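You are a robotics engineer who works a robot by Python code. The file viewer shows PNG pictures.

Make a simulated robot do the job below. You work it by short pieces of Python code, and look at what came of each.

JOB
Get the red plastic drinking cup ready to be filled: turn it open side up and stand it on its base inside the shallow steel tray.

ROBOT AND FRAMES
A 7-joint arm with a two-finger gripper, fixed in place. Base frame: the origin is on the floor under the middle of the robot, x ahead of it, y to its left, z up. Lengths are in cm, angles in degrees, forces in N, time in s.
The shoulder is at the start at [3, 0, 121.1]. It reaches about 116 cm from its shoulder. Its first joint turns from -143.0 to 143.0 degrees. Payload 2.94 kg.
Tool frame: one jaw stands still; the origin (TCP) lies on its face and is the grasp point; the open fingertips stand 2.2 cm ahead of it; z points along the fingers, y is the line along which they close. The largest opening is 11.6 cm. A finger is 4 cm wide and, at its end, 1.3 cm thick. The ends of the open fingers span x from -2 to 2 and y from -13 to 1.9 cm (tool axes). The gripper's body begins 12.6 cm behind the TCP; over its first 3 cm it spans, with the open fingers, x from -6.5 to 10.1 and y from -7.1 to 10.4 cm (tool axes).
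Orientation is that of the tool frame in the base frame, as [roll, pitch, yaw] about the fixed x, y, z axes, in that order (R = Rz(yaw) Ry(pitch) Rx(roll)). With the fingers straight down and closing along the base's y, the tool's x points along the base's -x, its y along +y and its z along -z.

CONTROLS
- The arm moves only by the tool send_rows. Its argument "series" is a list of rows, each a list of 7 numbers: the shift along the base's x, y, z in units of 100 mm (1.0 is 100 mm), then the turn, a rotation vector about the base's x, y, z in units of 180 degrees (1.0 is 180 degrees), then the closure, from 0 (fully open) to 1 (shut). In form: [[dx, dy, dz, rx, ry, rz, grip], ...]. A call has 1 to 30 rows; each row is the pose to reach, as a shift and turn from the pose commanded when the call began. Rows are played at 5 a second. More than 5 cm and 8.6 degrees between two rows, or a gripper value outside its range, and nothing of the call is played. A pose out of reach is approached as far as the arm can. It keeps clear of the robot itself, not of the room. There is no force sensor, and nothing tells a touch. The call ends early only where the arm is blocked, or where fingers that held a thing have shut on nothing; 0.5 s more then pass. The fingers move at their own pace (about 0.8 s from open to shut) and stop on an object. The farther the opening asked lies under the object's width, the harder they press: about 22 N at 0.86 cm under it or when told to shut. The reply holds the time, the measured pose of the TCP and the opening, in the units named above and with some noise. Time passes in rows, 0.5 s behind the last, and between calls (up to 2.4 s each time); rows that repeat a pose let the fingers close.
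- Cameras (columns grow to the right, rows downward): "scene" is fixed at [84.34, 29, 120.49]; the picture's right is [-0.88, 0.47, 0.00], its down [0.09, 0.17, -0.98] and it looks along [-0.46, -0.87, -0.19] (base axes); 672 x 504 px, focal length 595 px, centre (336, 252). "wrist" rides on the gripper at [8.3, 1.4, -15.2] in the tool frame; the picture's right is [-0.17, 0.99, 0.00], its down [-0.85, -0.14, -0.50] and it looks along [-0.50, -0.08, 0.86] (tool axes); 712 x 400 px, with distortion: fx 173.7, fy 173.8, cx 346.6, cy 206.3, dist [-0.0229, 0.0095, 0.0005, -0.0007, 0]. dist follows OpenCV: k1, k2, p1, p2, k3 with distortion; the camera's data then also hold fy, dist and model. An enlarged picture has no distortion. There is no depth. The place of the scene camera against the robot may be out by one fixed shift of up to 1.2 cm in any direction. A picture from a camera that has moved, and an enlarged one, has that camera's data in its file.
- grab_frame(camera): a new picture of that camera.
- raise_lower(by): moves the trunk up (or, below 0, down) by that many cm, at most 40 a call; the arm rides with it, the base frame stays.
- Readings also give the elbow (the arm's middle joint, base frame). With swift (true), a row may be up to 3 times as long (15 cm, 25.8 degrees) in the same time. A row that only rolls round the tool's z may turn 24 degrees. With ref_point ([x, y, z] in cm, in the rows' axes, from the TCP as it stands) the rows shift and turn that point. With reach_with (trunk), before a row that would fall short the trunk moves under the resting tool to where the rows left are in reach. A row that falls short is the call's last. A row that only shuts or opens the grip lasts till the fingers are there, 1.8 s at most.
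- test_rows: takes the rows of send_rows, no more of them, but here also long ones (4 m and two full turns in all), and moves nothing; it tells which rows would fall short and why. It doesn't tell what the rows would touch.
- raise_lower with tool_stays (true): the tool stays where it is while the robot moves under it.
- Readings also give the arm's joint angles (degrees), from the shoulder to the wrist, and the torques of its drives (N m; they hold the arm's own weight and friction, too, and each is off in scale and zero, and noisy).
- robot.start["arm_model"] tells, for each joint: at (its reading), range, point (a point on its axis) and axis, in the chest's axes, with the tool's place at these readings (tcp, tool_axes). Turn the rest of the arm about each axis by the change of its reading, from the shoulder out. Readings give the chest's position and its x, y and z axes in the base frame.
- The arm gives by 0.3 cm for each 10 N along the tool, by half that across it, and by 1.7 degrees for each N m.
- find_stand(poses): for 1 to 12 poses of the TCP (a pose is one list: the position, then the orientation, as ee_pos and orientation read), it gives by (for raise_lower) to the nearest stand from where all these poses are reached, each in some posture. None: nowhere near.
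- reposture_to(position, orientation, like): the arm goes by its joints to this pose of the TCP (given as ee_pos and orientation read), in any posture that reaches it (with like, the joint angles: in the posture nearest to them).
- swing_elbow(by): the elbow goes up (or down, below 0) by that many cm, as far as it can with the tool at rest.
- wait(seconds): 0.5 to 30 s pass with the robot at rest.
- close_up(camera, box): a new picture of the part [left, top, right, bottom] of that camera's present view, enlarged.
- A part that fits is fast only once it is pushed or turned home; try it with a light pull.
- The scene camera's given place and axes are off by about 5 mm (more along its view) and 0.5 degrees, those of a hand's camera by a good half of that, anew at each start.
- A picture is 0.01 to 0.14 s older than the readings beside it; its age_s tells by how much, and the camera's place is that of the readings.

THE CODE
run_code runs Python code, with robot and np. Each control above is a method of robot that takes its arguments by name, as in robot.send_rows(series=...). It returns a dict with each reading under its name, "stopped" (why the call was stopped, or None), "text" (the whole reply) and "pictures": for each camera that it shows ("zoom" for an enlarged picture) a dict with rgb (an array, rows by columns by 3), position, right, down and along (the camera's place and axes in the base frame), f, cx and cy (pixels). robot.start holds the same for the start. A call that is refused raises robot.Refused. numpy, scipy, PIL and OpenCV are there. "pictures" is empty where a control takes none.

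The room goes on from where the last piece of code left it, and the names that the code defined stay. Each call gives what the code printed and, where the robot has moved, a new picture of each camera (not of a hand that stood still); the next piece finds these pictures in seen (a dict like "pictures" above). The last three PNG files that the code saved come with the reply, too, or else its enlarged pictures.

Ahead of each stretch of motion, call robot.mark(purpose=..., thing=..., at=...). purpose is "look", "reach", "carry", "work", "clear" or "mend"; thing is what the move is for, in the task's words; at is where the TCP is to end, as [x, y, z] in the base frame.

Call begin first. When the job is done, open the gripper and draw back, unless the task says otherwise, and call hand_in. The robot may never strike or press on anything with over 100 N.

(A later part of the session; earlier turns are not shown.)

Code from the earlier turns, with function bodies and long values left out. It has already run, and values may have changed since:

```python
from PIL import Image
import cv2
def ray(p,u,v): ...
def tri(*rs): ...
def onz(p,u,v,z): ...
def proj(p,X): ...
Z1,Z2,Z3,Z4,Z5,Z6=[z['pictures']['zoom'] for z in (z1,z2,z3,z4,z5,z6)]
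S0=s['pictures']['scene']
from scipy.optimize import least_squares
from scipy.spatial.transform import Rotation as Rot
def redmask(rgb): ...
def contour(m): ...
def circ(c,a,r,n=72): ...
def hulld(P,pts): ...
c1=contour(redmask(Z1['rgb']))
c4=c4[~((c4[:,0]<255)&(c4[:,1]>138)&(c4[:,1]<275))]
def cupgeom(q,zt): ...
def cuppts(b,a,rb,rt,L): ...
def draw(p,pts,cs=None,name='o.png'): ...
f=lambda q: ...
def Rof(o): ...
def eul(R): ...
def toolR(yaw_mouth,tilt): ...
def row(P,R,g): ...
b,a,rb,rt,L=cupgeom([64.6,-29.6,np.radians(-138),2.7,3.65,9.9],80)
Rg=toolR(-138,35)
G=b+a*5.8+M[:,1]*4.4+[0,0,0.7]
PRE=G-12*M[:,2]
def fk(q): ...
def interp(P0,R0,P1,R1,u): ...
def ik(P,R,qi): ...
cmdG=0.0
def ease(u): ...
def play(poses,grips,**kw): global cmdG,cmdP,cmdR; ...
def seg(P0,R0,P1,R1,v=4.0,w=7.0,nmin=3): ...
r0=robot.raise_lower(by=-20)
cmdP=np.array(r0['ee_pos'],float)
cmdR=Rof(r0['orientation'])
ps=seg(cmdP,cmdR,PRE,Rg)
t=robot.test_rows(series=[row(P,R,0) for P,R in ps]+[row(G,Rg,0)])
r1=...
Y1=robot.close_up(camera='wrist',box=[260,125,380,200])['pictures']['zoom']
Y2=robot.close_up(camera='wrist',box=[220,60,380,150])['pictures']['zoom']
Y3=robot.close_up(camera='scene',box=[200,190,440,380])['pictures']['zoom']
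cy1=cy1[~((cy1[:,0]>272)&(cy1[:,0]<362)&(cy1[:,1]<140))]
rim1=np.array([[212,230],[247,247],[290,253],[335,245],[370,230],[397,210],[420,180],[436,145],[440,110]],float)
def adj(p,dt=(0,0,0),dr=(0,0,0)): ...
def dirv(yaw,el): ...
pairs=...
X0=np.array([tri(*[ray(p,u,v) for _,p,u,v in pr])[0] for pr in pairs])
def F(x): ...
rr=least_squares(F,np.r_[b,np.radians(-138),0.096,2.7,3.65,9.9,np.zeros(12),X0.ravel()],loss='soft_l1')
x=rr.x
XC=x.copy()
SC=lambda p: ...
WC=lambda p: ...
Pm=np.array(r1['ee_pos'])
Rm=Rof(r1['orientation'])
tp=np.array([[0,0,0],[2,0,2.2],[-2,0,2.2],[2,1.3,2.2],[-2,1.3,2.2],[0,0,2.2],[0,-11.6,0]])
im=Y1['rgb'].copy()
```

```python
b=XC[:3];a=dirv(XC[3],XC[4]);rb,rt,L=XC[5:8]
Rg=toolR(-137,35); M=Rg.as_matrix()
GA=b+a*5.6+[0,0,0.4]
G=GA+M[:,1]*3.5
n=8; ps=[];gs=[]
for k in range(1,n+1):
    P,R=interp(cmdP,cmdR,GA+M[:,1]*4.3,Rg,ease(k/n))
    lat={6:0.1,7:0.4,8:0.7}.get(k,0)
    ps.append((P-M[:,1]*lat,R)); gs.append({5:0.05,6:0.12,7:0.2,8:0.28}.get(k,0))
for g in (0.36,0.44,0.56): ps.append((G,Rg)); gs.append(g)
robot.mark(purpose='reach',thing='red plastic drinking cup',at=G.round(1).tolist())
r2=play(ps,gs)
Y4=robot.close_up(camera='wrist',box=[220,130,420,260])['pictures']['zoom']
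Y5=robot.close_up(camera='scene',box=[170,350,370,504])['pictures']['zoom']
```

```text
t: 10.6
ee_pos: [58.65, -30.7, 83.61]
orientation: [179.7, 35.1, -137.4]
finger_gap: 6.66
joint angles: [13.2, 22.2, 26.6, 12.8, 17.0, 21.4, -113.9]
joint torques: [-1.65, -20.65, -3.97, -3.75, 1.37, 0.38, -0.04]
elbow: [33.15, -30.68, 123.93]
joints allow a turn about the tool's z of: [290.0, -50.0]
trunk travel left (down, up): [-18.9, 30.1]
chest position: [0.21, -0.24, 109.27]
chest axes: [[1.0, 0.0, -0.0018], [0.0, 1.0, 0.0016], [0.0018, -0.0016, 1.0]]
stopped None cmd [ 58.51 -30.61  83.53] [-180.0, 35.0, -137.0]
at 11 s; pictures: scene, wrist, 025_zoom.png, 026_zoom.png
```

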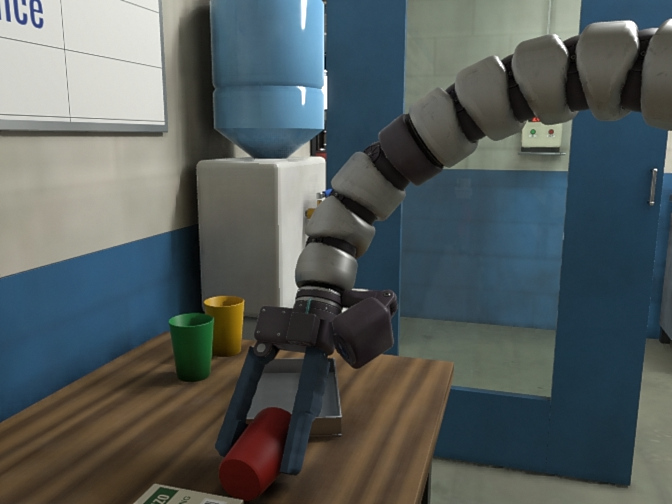

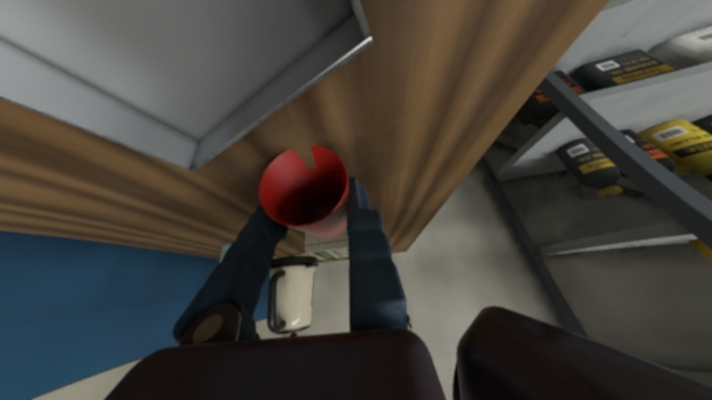

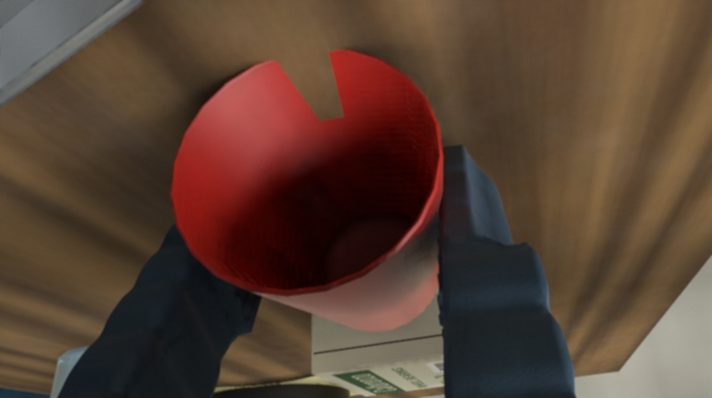

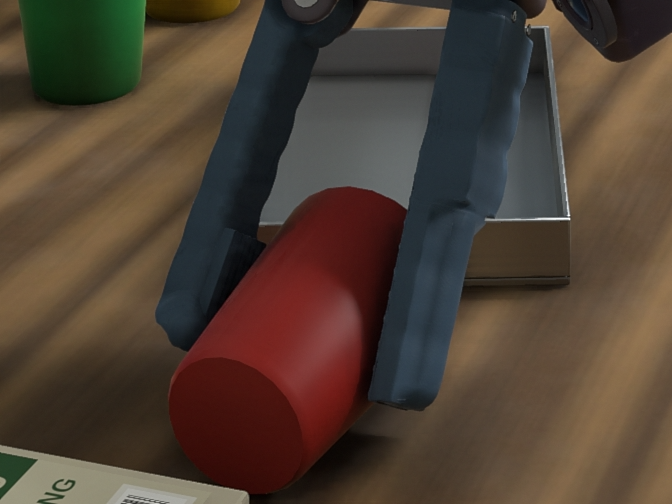

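```python
def fitcup(views,b0,a0):
    # views: (camera, outline pts, rim pts)
    e1=np.cross(a0,[0.3,0.8,0.1]);e1/=np.linalg.norm(e1);e2=np.cross(a0,e1)
    def g(x):
        aa=a0+x[3]*e1+x[4]*e2; return x[:3],aa/np.linalg.norm(aa)
    def f(x):
        pts=cuppts(*g(x),rb,rt,L);res=[]
        for p,c,rim in views:
            if c is not None: res.append(hulld(proj(p,pts),np.array(c,float)))
            if rim is not None: res.append(hulld(proj(p,pts[72:]),np.array(rim,float)))
        return np.concatenate(res)
    r=least_squares(f,np.r_[b0,0,0],loss='soft_l1',f_scale=2)
    r=least_squares(f,r.x,loss='cauchy',f_scale=1.5); print('med res',np.median(np.abs(r.fun)).round(2))
    return g(r.x)
cy4=contour(redmask(Y4['rgb'])); cy4=cy4[~((cy4[:,0]>272)&(cy4[:,0]<348)&(cy4[:,1]<125))]
cy5=contour(redmask(Y5['rgb'])); cy5=cy5[~((cy5[:,0]>362)&(cy5[:,1]>203))]
b2,a2=fitcup([(WC(Y4),cy4[::10],[[215,273],[250,290],[290,294],[328,287],[365,271],[400,246],[425,214]]),(SC(Y5),cy5[::10],None)],b,a)
print(b2.round(2),np.degrees(np.arctan2(a2[1],a2[0])),np.degrees(np.arcsin(a2[2])))
draw(WC(Y4),cuppts(b2,a2,rb,rt,L),cy4,'a.png');draw(SC(Y5),cuppts(b2,a2,rb,rt,L),cy5,'b.png')
Pm=np.array(r2['ee_pos']);Rm=Rof(r2['orientation'])
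bT=Rm.inv().apply(b2-Pm);aT=Rm.inv().apply(a2);print(bT,aT)
def upright(R,aT):
    v=R.apply(aT);ax=np.cross(v,[0,0,1]);sn=np.linalg.norm(ax)
    return Rot.from_rotvec(ax/sn*np.arctan2(sn,v[2]))*R
Rp=upright(toolR(-108,-51.5),aT); print(eul(Rp))
TC=np.array([49.42,-49.49]); cT=bT+aT*5.6
C0=cmdP+cmdR.apply(cT); C3=np.array([*TC,90.0])
C1=C0+[0,0,13]; C2=C3+[0.5,1,7]
n=24;ps=[]
for k in range(1,n+1):
    u=ease(k/n)*0.5+0.5*k/n
    C=(1-u)**3*C0+3*u*(1-u)**2*C1+3*u*u*(1-u)*C2+u**3*C3
    w=ease(np.clip((k-2)/(n-3),0,1)); R=interp(C0,cmdR,C0,Rp,w)[1]
    P=C-R.apply(cT); ps.append((P,R))
    cp=cuppts(P+R.apply(bT),R.apply(aT),rb,rt,L)
    pr=ps[-2] if k>1 else (cmdP,cmdR)
    print(k,C.round(1),'low',cp[:,2].min().round(1),'step',np.linalg.norm(P-pr[0]).round(1),np.degrees((R*pr[1].inv()).magnitude()).round(1))
PL=np.array([*TC,80.1])-Rp.apply(bT)
print(robot.test_rows(series=[row(P,R,0.56) for P,R in ps]+[row(PL,Rp,0.56)])['text'])
```

```text
med res 1.27
[ 65.02 -29.3   82.75] -140.24606997643338 3.2692729907577602
[-4.11642945 -3.30070842  3.92501842] [ 0.78301894  0.05281778 -0.61975126]
[175.13, -51.54, -104.19]
1 [ 60.6 -32.8  83.9] low 80.5 step 0.9 0.0
2 [ 60.5 -32.9  84.9] low 81.5 step 1.0 0.0
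3 [ 60.4 -33.1  85.9] low 82.6 step 1.1 0.5
4 [ 60.2 -33.4  87.1] low 83.8 step 1.2 1.5
5 [ 59.9 -33.8  88.2] low 84.8 step 1.2 2.5
6 [ 59.5 -34.4  89.3] low 85.7 step 1.3 3.4
7 [ 59.  -35.1  90.4] low 86.4 step 1.4 4.2
8 [ 58.4 -36.   91.4] low 87.0 step 1.5 5.0
9 [ 57.7 -37.1  92.3] low 87.5 step 1.5 5.6
10 [ 56.9 -38.2  93. ] low 87.9 step 1.6 6.1
11 [ 56.1 -39.5  93.6] low 88.1 step 1.7 6.5
12 [ 55.2 -40.8  94. ] low 88.2 step 1.7 6.7
13 [ 54.3 -42.1  94.2] low 88.2 step 1.7 6.8
14 [ 53.5 -43.3  94.3] low 88.2 step 1.6 6.7
15 [ 52.7 -44.5  94.2] low 88.0 step 1.5 6.5
16 [ 51.9 -45.6  94. ] low 87.8 step 1.4 6.1
17 [ 51.3 -46.6  93.6] low 87.5 step 1.3 5.6
18 [ 50.8 -47.4  93.2] low 87.2 step 1.1 5.0
19 [ 50.3 -48.1  92.7] low 86.8 step 1.0 4.2
20 [ 50.  -48.6  92.1] low 86.3 step 0.9 3.4
21 [ 49.7 -49.   91.6] low 85.9 step 0.7 2.5
22 [ 49.6 -49.2  91. ] low 85.4 step 0.6 1.5
23 [ 49.5 -49.4  90.5] low 84.9 step 0.6 0.5
24 [ 49.4 -49.5  90. ] low 84.4 step 0.5 0.0
every row is in reach
at 11 s; pictures: scene, wrist, a.png, b.png
```

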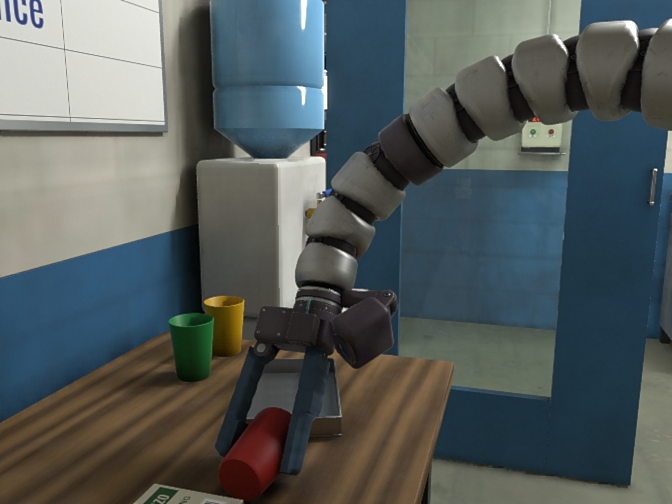

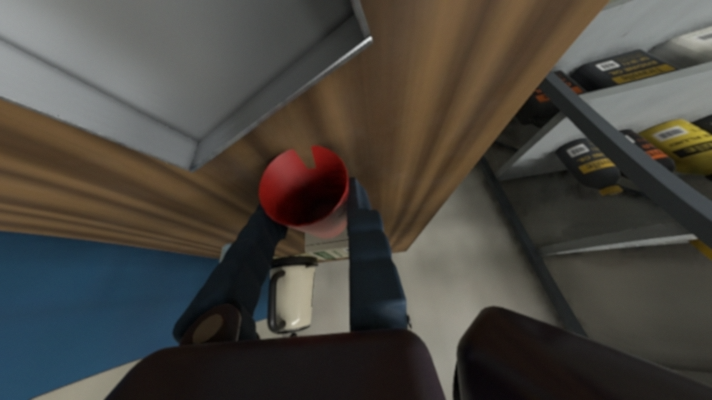

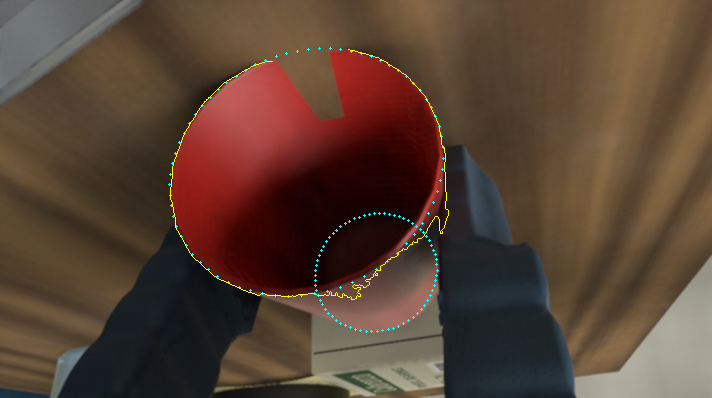

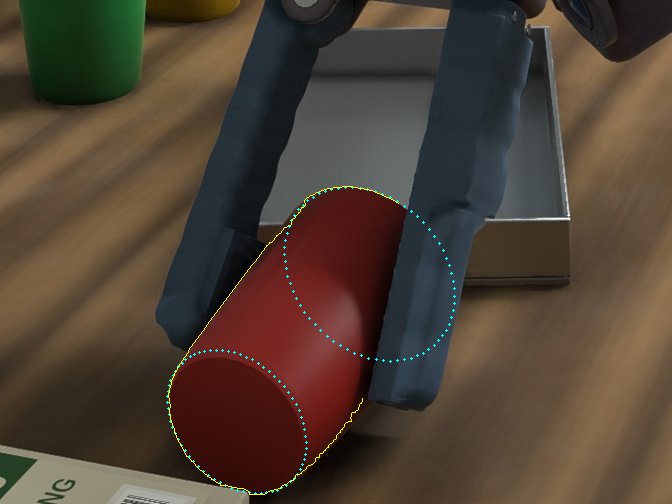

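```python
robot.mark(purpose='carry',thing='red plastic drinking cup',at=PL.round(1).tolist())
r3=play(ps,[0.56]*len(ps))
Y6=robot.close_up(camera='wrist',box=[220,130,420,260])['pictures']['zoom']
Y7=robot.close_up(camera='scene',box=[195,295,395,445])['pictures']['zoom']
```

```text
t: 15.8
ee_pos: [46.87, -48.0, 90.34]
orientation: [175.0, -51.5, -103.8]
finger_gap: 6.66
joint angles: [41.9, 20.3, -17.1, 18.2, -42.5, 19.5, -57.8]
joint torques: [-1.07, -22.51, 2.17, -5.46, -1.75, 1.11, 0.03]
elbow: [43.1, -16.1, 126.19]
joints allow a turn about the tool's z of: [230.0, -120.0]
trunk travel left (down, up): [-18.9, 30.1]
chest position: [0.2, -0.07, 109.37]
chest axes: [[1.0, 0.0, -0.002], [0.0, 1.0, 0.0014], [0.002, -0.0014, 1.0]]
stopped None cmd [ 46.73 -48.07  90.23] [175.13, -51.54, -104.19]
at 16 s; pictures: scene, wrist, 031_zoom.png, 032_zoom.png
```

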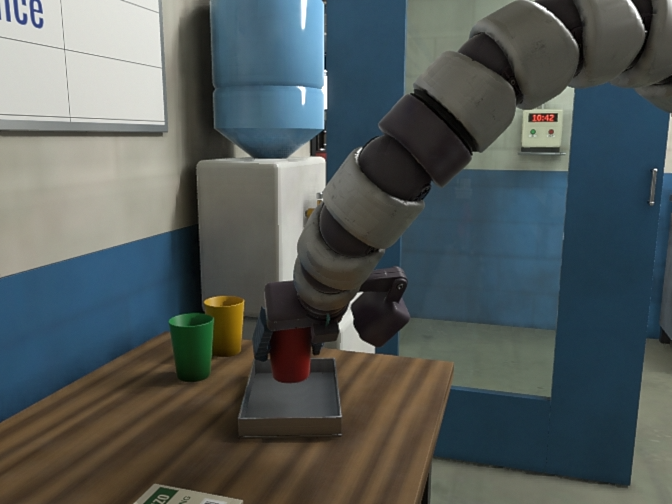

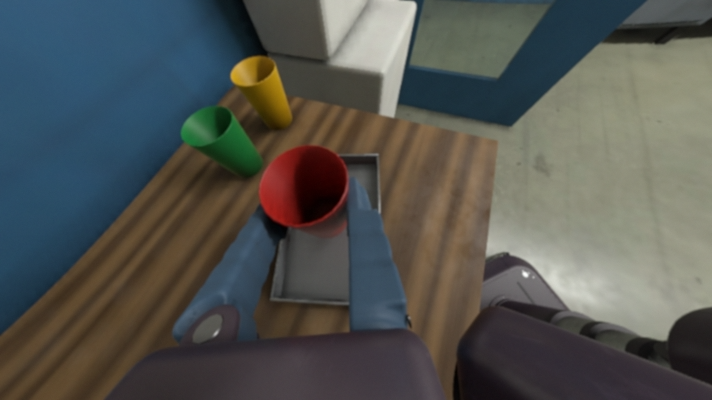

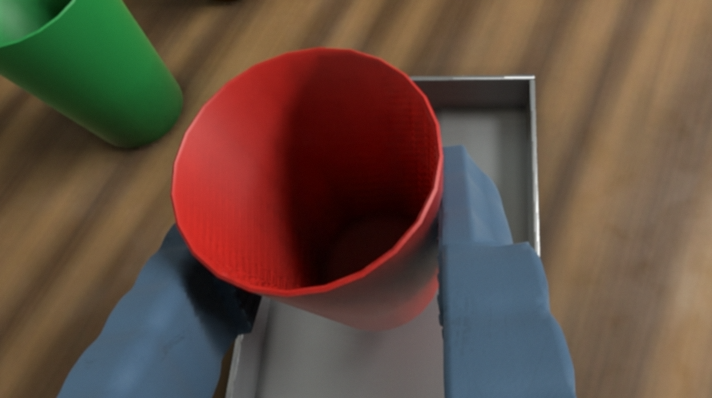

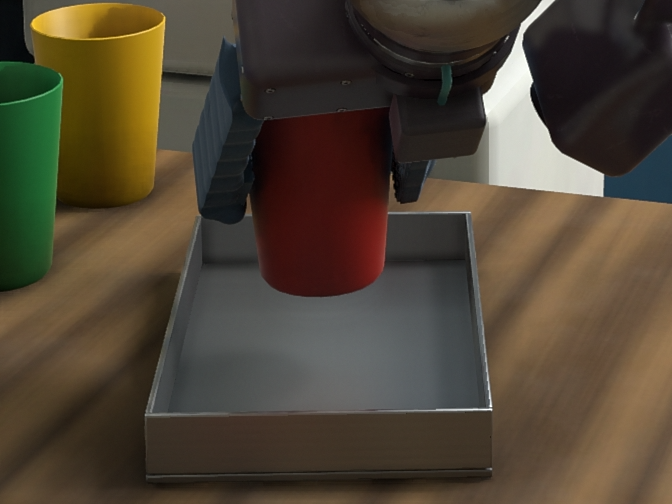

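```python
Pm=np.array(r3['ee_pos']);Rm=Rof(r3['orientation'])
bp=Pm+Rm.apply(bT);ap=Rm.apply(aT);print('pred',bp,ap)
cy6=contour(redmask(Y6['rgb'])); cy6=cy6[(cy6[:,1]<190)|(cy6[:,0]<270)]
cy7=contour(redmask(Y7['rgb'])); cy7=cy7[cy7[:,1]>215]
b3,a3=fitcup([(WC(Y6),np.vstack([cy6[::10],[[330,318],[372,331],[405,324],[432,298]]]),[[215,273],[250,291],[290,295],[328,288],[365,272],[400,247],[425,215]]),(SC(Y7),cy7[::5],None)],bp,ap)
print('fit',b3,a3)
Y8=robot.close_up(camera='wrist',box=[330,140,410,190])['pictures']['zoom']
Y9=robot.close_up(camera='scene',box=[270,352,382,440])['pictures']['zoom']
print('far right top',tri(ray(WC(Y6),535,76),ray(SC(Y7),471,211)))
print('far right floor',tri(ray(WC(Y6),528,110),ray(SC(Y7),466,260)))
print('near right top/bottom',proj(SC(Y7),[[47.98,-36.69,z] for z in (82.9,80.3,80.1,79.9)]))
print('far right floor',proj(SC(Y7),[[38.63,-56.14,z] for z in (82.9,80.3,80.1,79.9)]))
draw(SC(Y7),cuppts(b3,a3,rb,rt,L),cy7,'a.png');Image.fromarray(Y8['rgb']).save('b.png');Image.fromarray(Y9['rgb']).save('c.png')
```

```text
pred [ 49.55864105 -49.40453604  84.50528279] [ 1.19997132e-03 -9.75784413e-04  9.99998804e-01]
med res 1.17
fit [ 49.67751334 -49.33028013  84.43403965] [-0.00508819  0.00863639  0.99994976]
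far right top (array([ 38.2 , -56.29,  82.87]), [0.13, 0.13])
far right floor (array([ 38.61, -55.98,  80.42]), [0.18, 0.18])
near right top/bottom [[491.47222032 408.8074642 ]
 [491.51381297 468.40750987]
 [491.51699129 472.96186349]
 [491.52016661 477.51192407]]
far right floor [[467.62749995 212.70992227]
 [467.77642767 260.91988987]
 [467.78782368 264.60893598]
 [467.79921117 268.29522435]]
at 16 s; pictures: a.png, b.png, c.png
```

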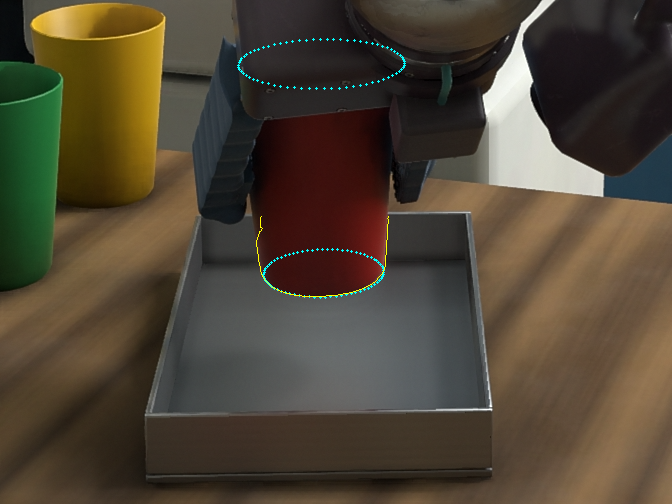

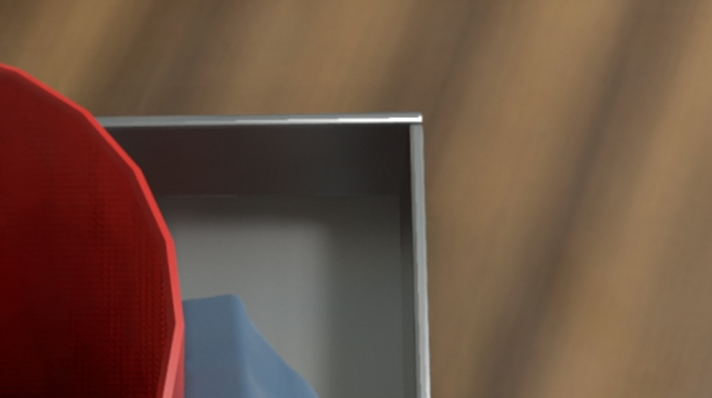

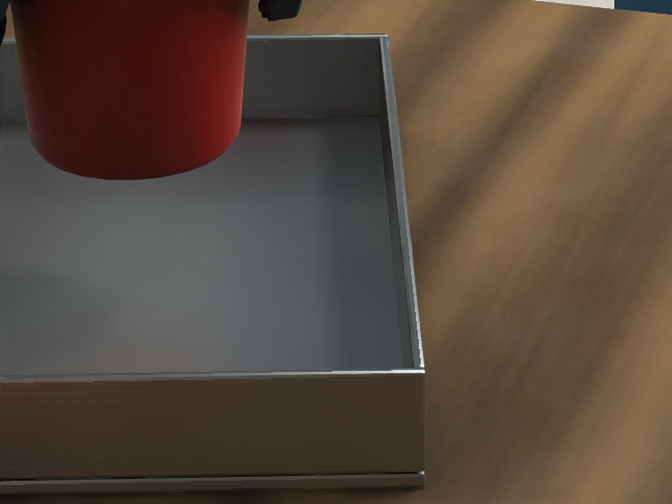

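```python
PL=cmdP+[0,0,-4.15]
robot.mark(purpose='carry',thing='red plastic drinking cup',at=PL.round(1).tolist())
ps=seg(cmdP,cmdR,PL,cmdR,nmin=6)
r4=play(ps,[0.56]*len(ps))
Y10=robot.close_up(camera='wrist',box=[220,130,420,260])['pictures']['zoom']
Y11=robot.close_up(camera='scene',box=[195,295,395,445])['pictures']['zoom']
```

```text
t: 17.5
ee_pos: [46.85, -48.07, 86.3]
orientation: [175.8, -51.7, -104.4]
finger_gap: 6.66
joint angles: [44.0, 22.1, -18.4, 17.6, -44.8, 19.4, -53.2]
joint torques: [-0.84, -19.83, 2.12, -3.12, -1.45, 0.2, -0.05]
elbow: [43.56, -17.09, 123.17]
joints allow a turn about the tool's z of: [230.0, -120.0]
trunk travel left (down, up): [-18.9, 30.1]
chest position: [0.18, -0.05, 109.38]
chest axes: [[1.0, 0.0, -0.0018], [0.0, 1.0, 0.0012], [0.0018, -0.0012, 1.0]]
stopped None cmd [ 46.73 -48.07  86.08] [175.13, -51.54, -104.19]
at 18 s; pictures: scene, wrist, 037_zoom.png, 038_zoom.png
```

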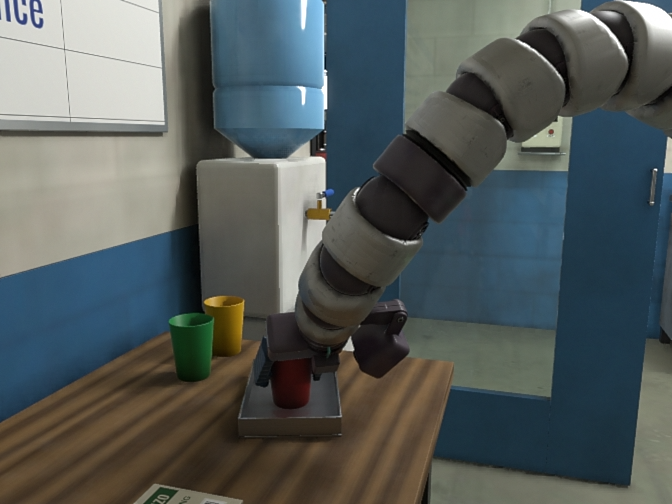

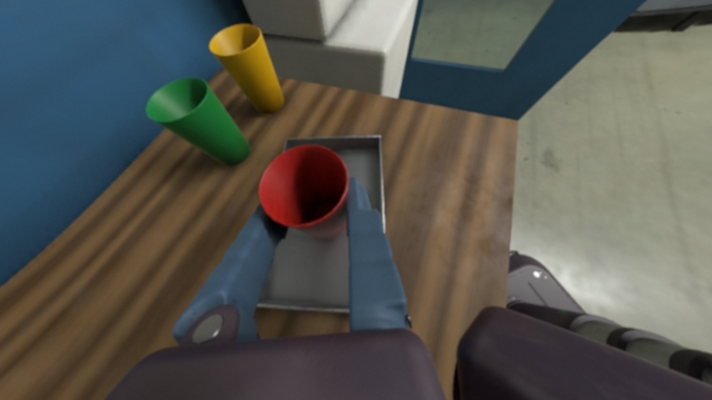

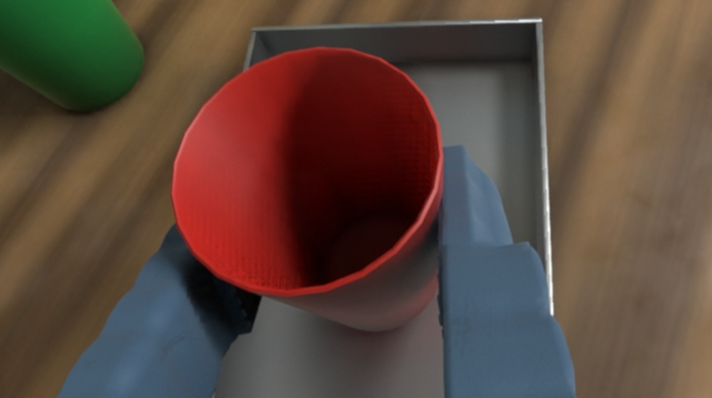

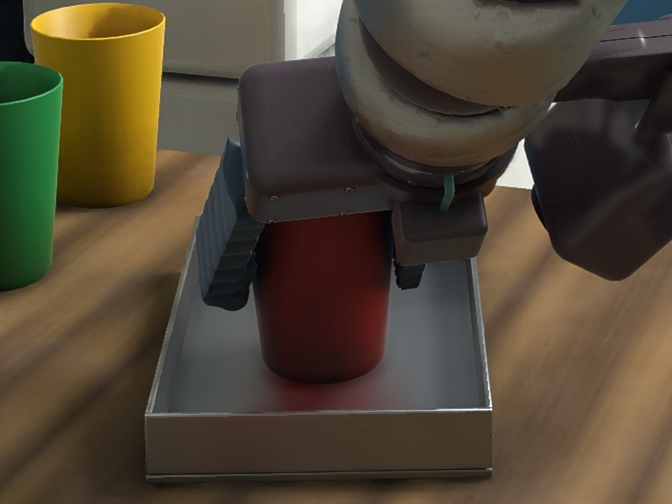

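```python
Mp=cmdR.as_matrix(); P0=cmdP.copy(); R0=cmdR
yv=Mp[:,1]; zv=Mp[:,2]
END=P0+yv*1.2-zv*13+[0,0,8]
ps=[(P0,R0),(P0,R0),(P0+yv*0.15,R0),(P0+yv*0.6,R0)]; gs=[0.42,0.33,0.24,0.22]
n=9
for k in range(1,n+1):
    u=ease(k/n)
    ps.append((P0+yv*min(1.2,0.8+0.15*k)-zv*13*u+np.array([0,0,8])*u*u,R0)); gs.append(max(0,0.22-0.055*(k-1)))
t=robot.test_rows(series=[row(P,R,g) for (P,R),g in zip(ps,gs)]);print(t['text'])
if 'every row' in t['text']:
    robot.mark(purpose='clear',thing='red plastic drinking cup',at=END.round(1).tolist())
    r5=play(ps,gs)
    Y12=robot.close_up(camera='scene',box=[150,280,380,460])['pictures']['zoom']
    Y13=robot.close_up(camera='wrist',box=[200,100,420,260])['pictures']['zoom']
```

```text
every row is in reach
t: 21.2
ee_pos: [49.29, -38.18, 102.42]
orientation: [175.1, -51.7, -104.0]
finger_gap: 11.56
joint angles: [28.0, 15.4, -14.3, 19.1, -33.3, 23.3, -65.8]
joint torques: [-1.6, -20.33, 1.72, -4.73, -1.95, 0.59, -0.03]
elbow: [42.24, -6.56, 135.54]
joints allow a turn about the tool's z of: [240.0, -110.0]
trunk travel left (down, up): [-18.9, 30.1]
chest position: [0.19, -0.06, 108.99]
chest axes: [[1.0, 0.0, -0.0019], [0.0, 1.0, 0.0008], [0.0019, -0.0008, 1.0]]
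stopped None cmd [ 49.15 -38.13 102.2 ] [175.13, -51.54, -104.19]
at 21 s; pictures: scene, wrist, 042_zoom.png, 043_zoom.png
```

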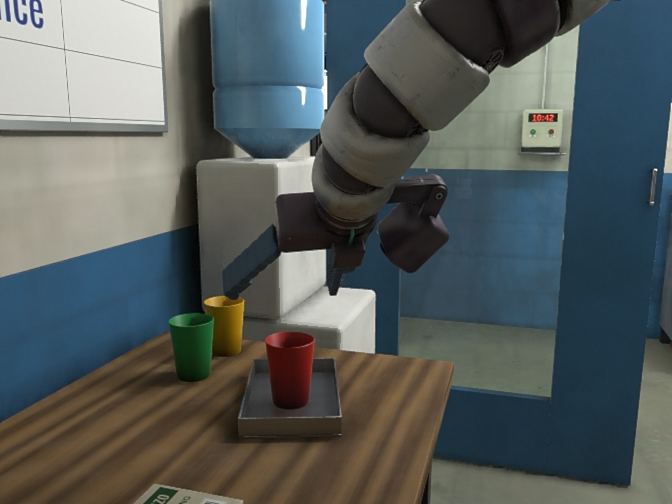

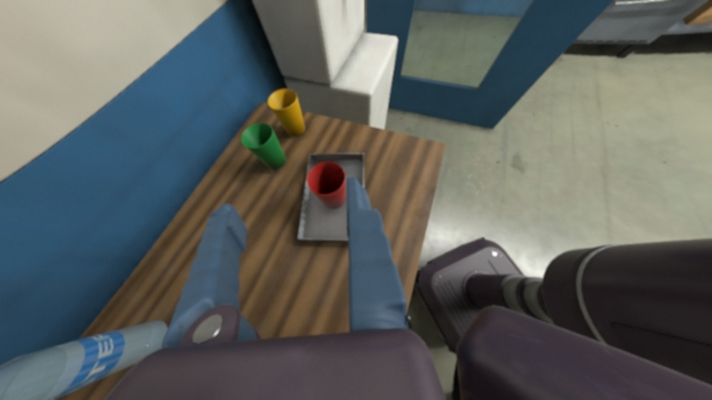

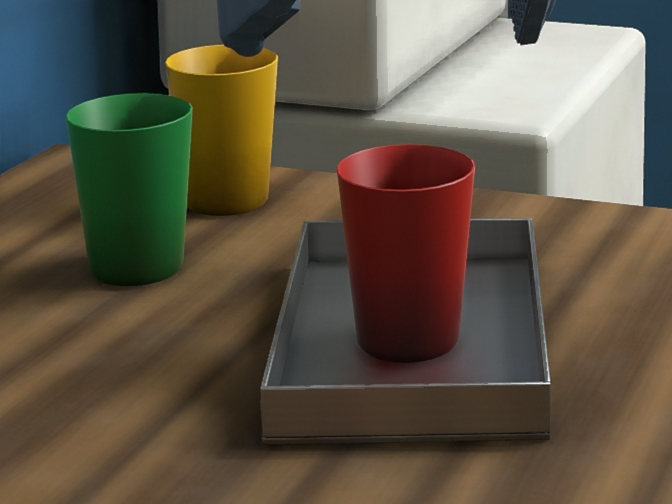

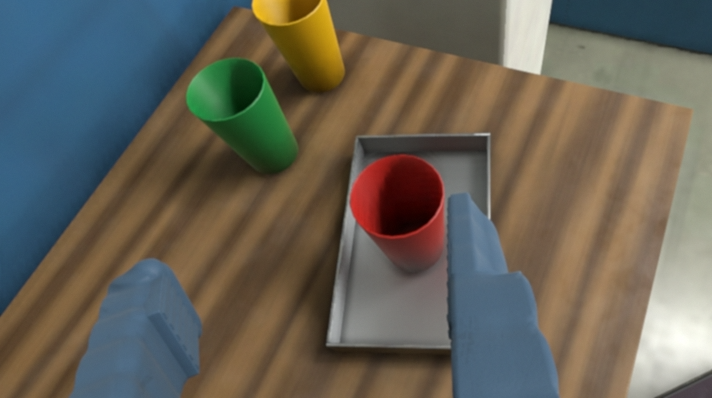

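Request:
hand_in()

```text
Handed in.
```

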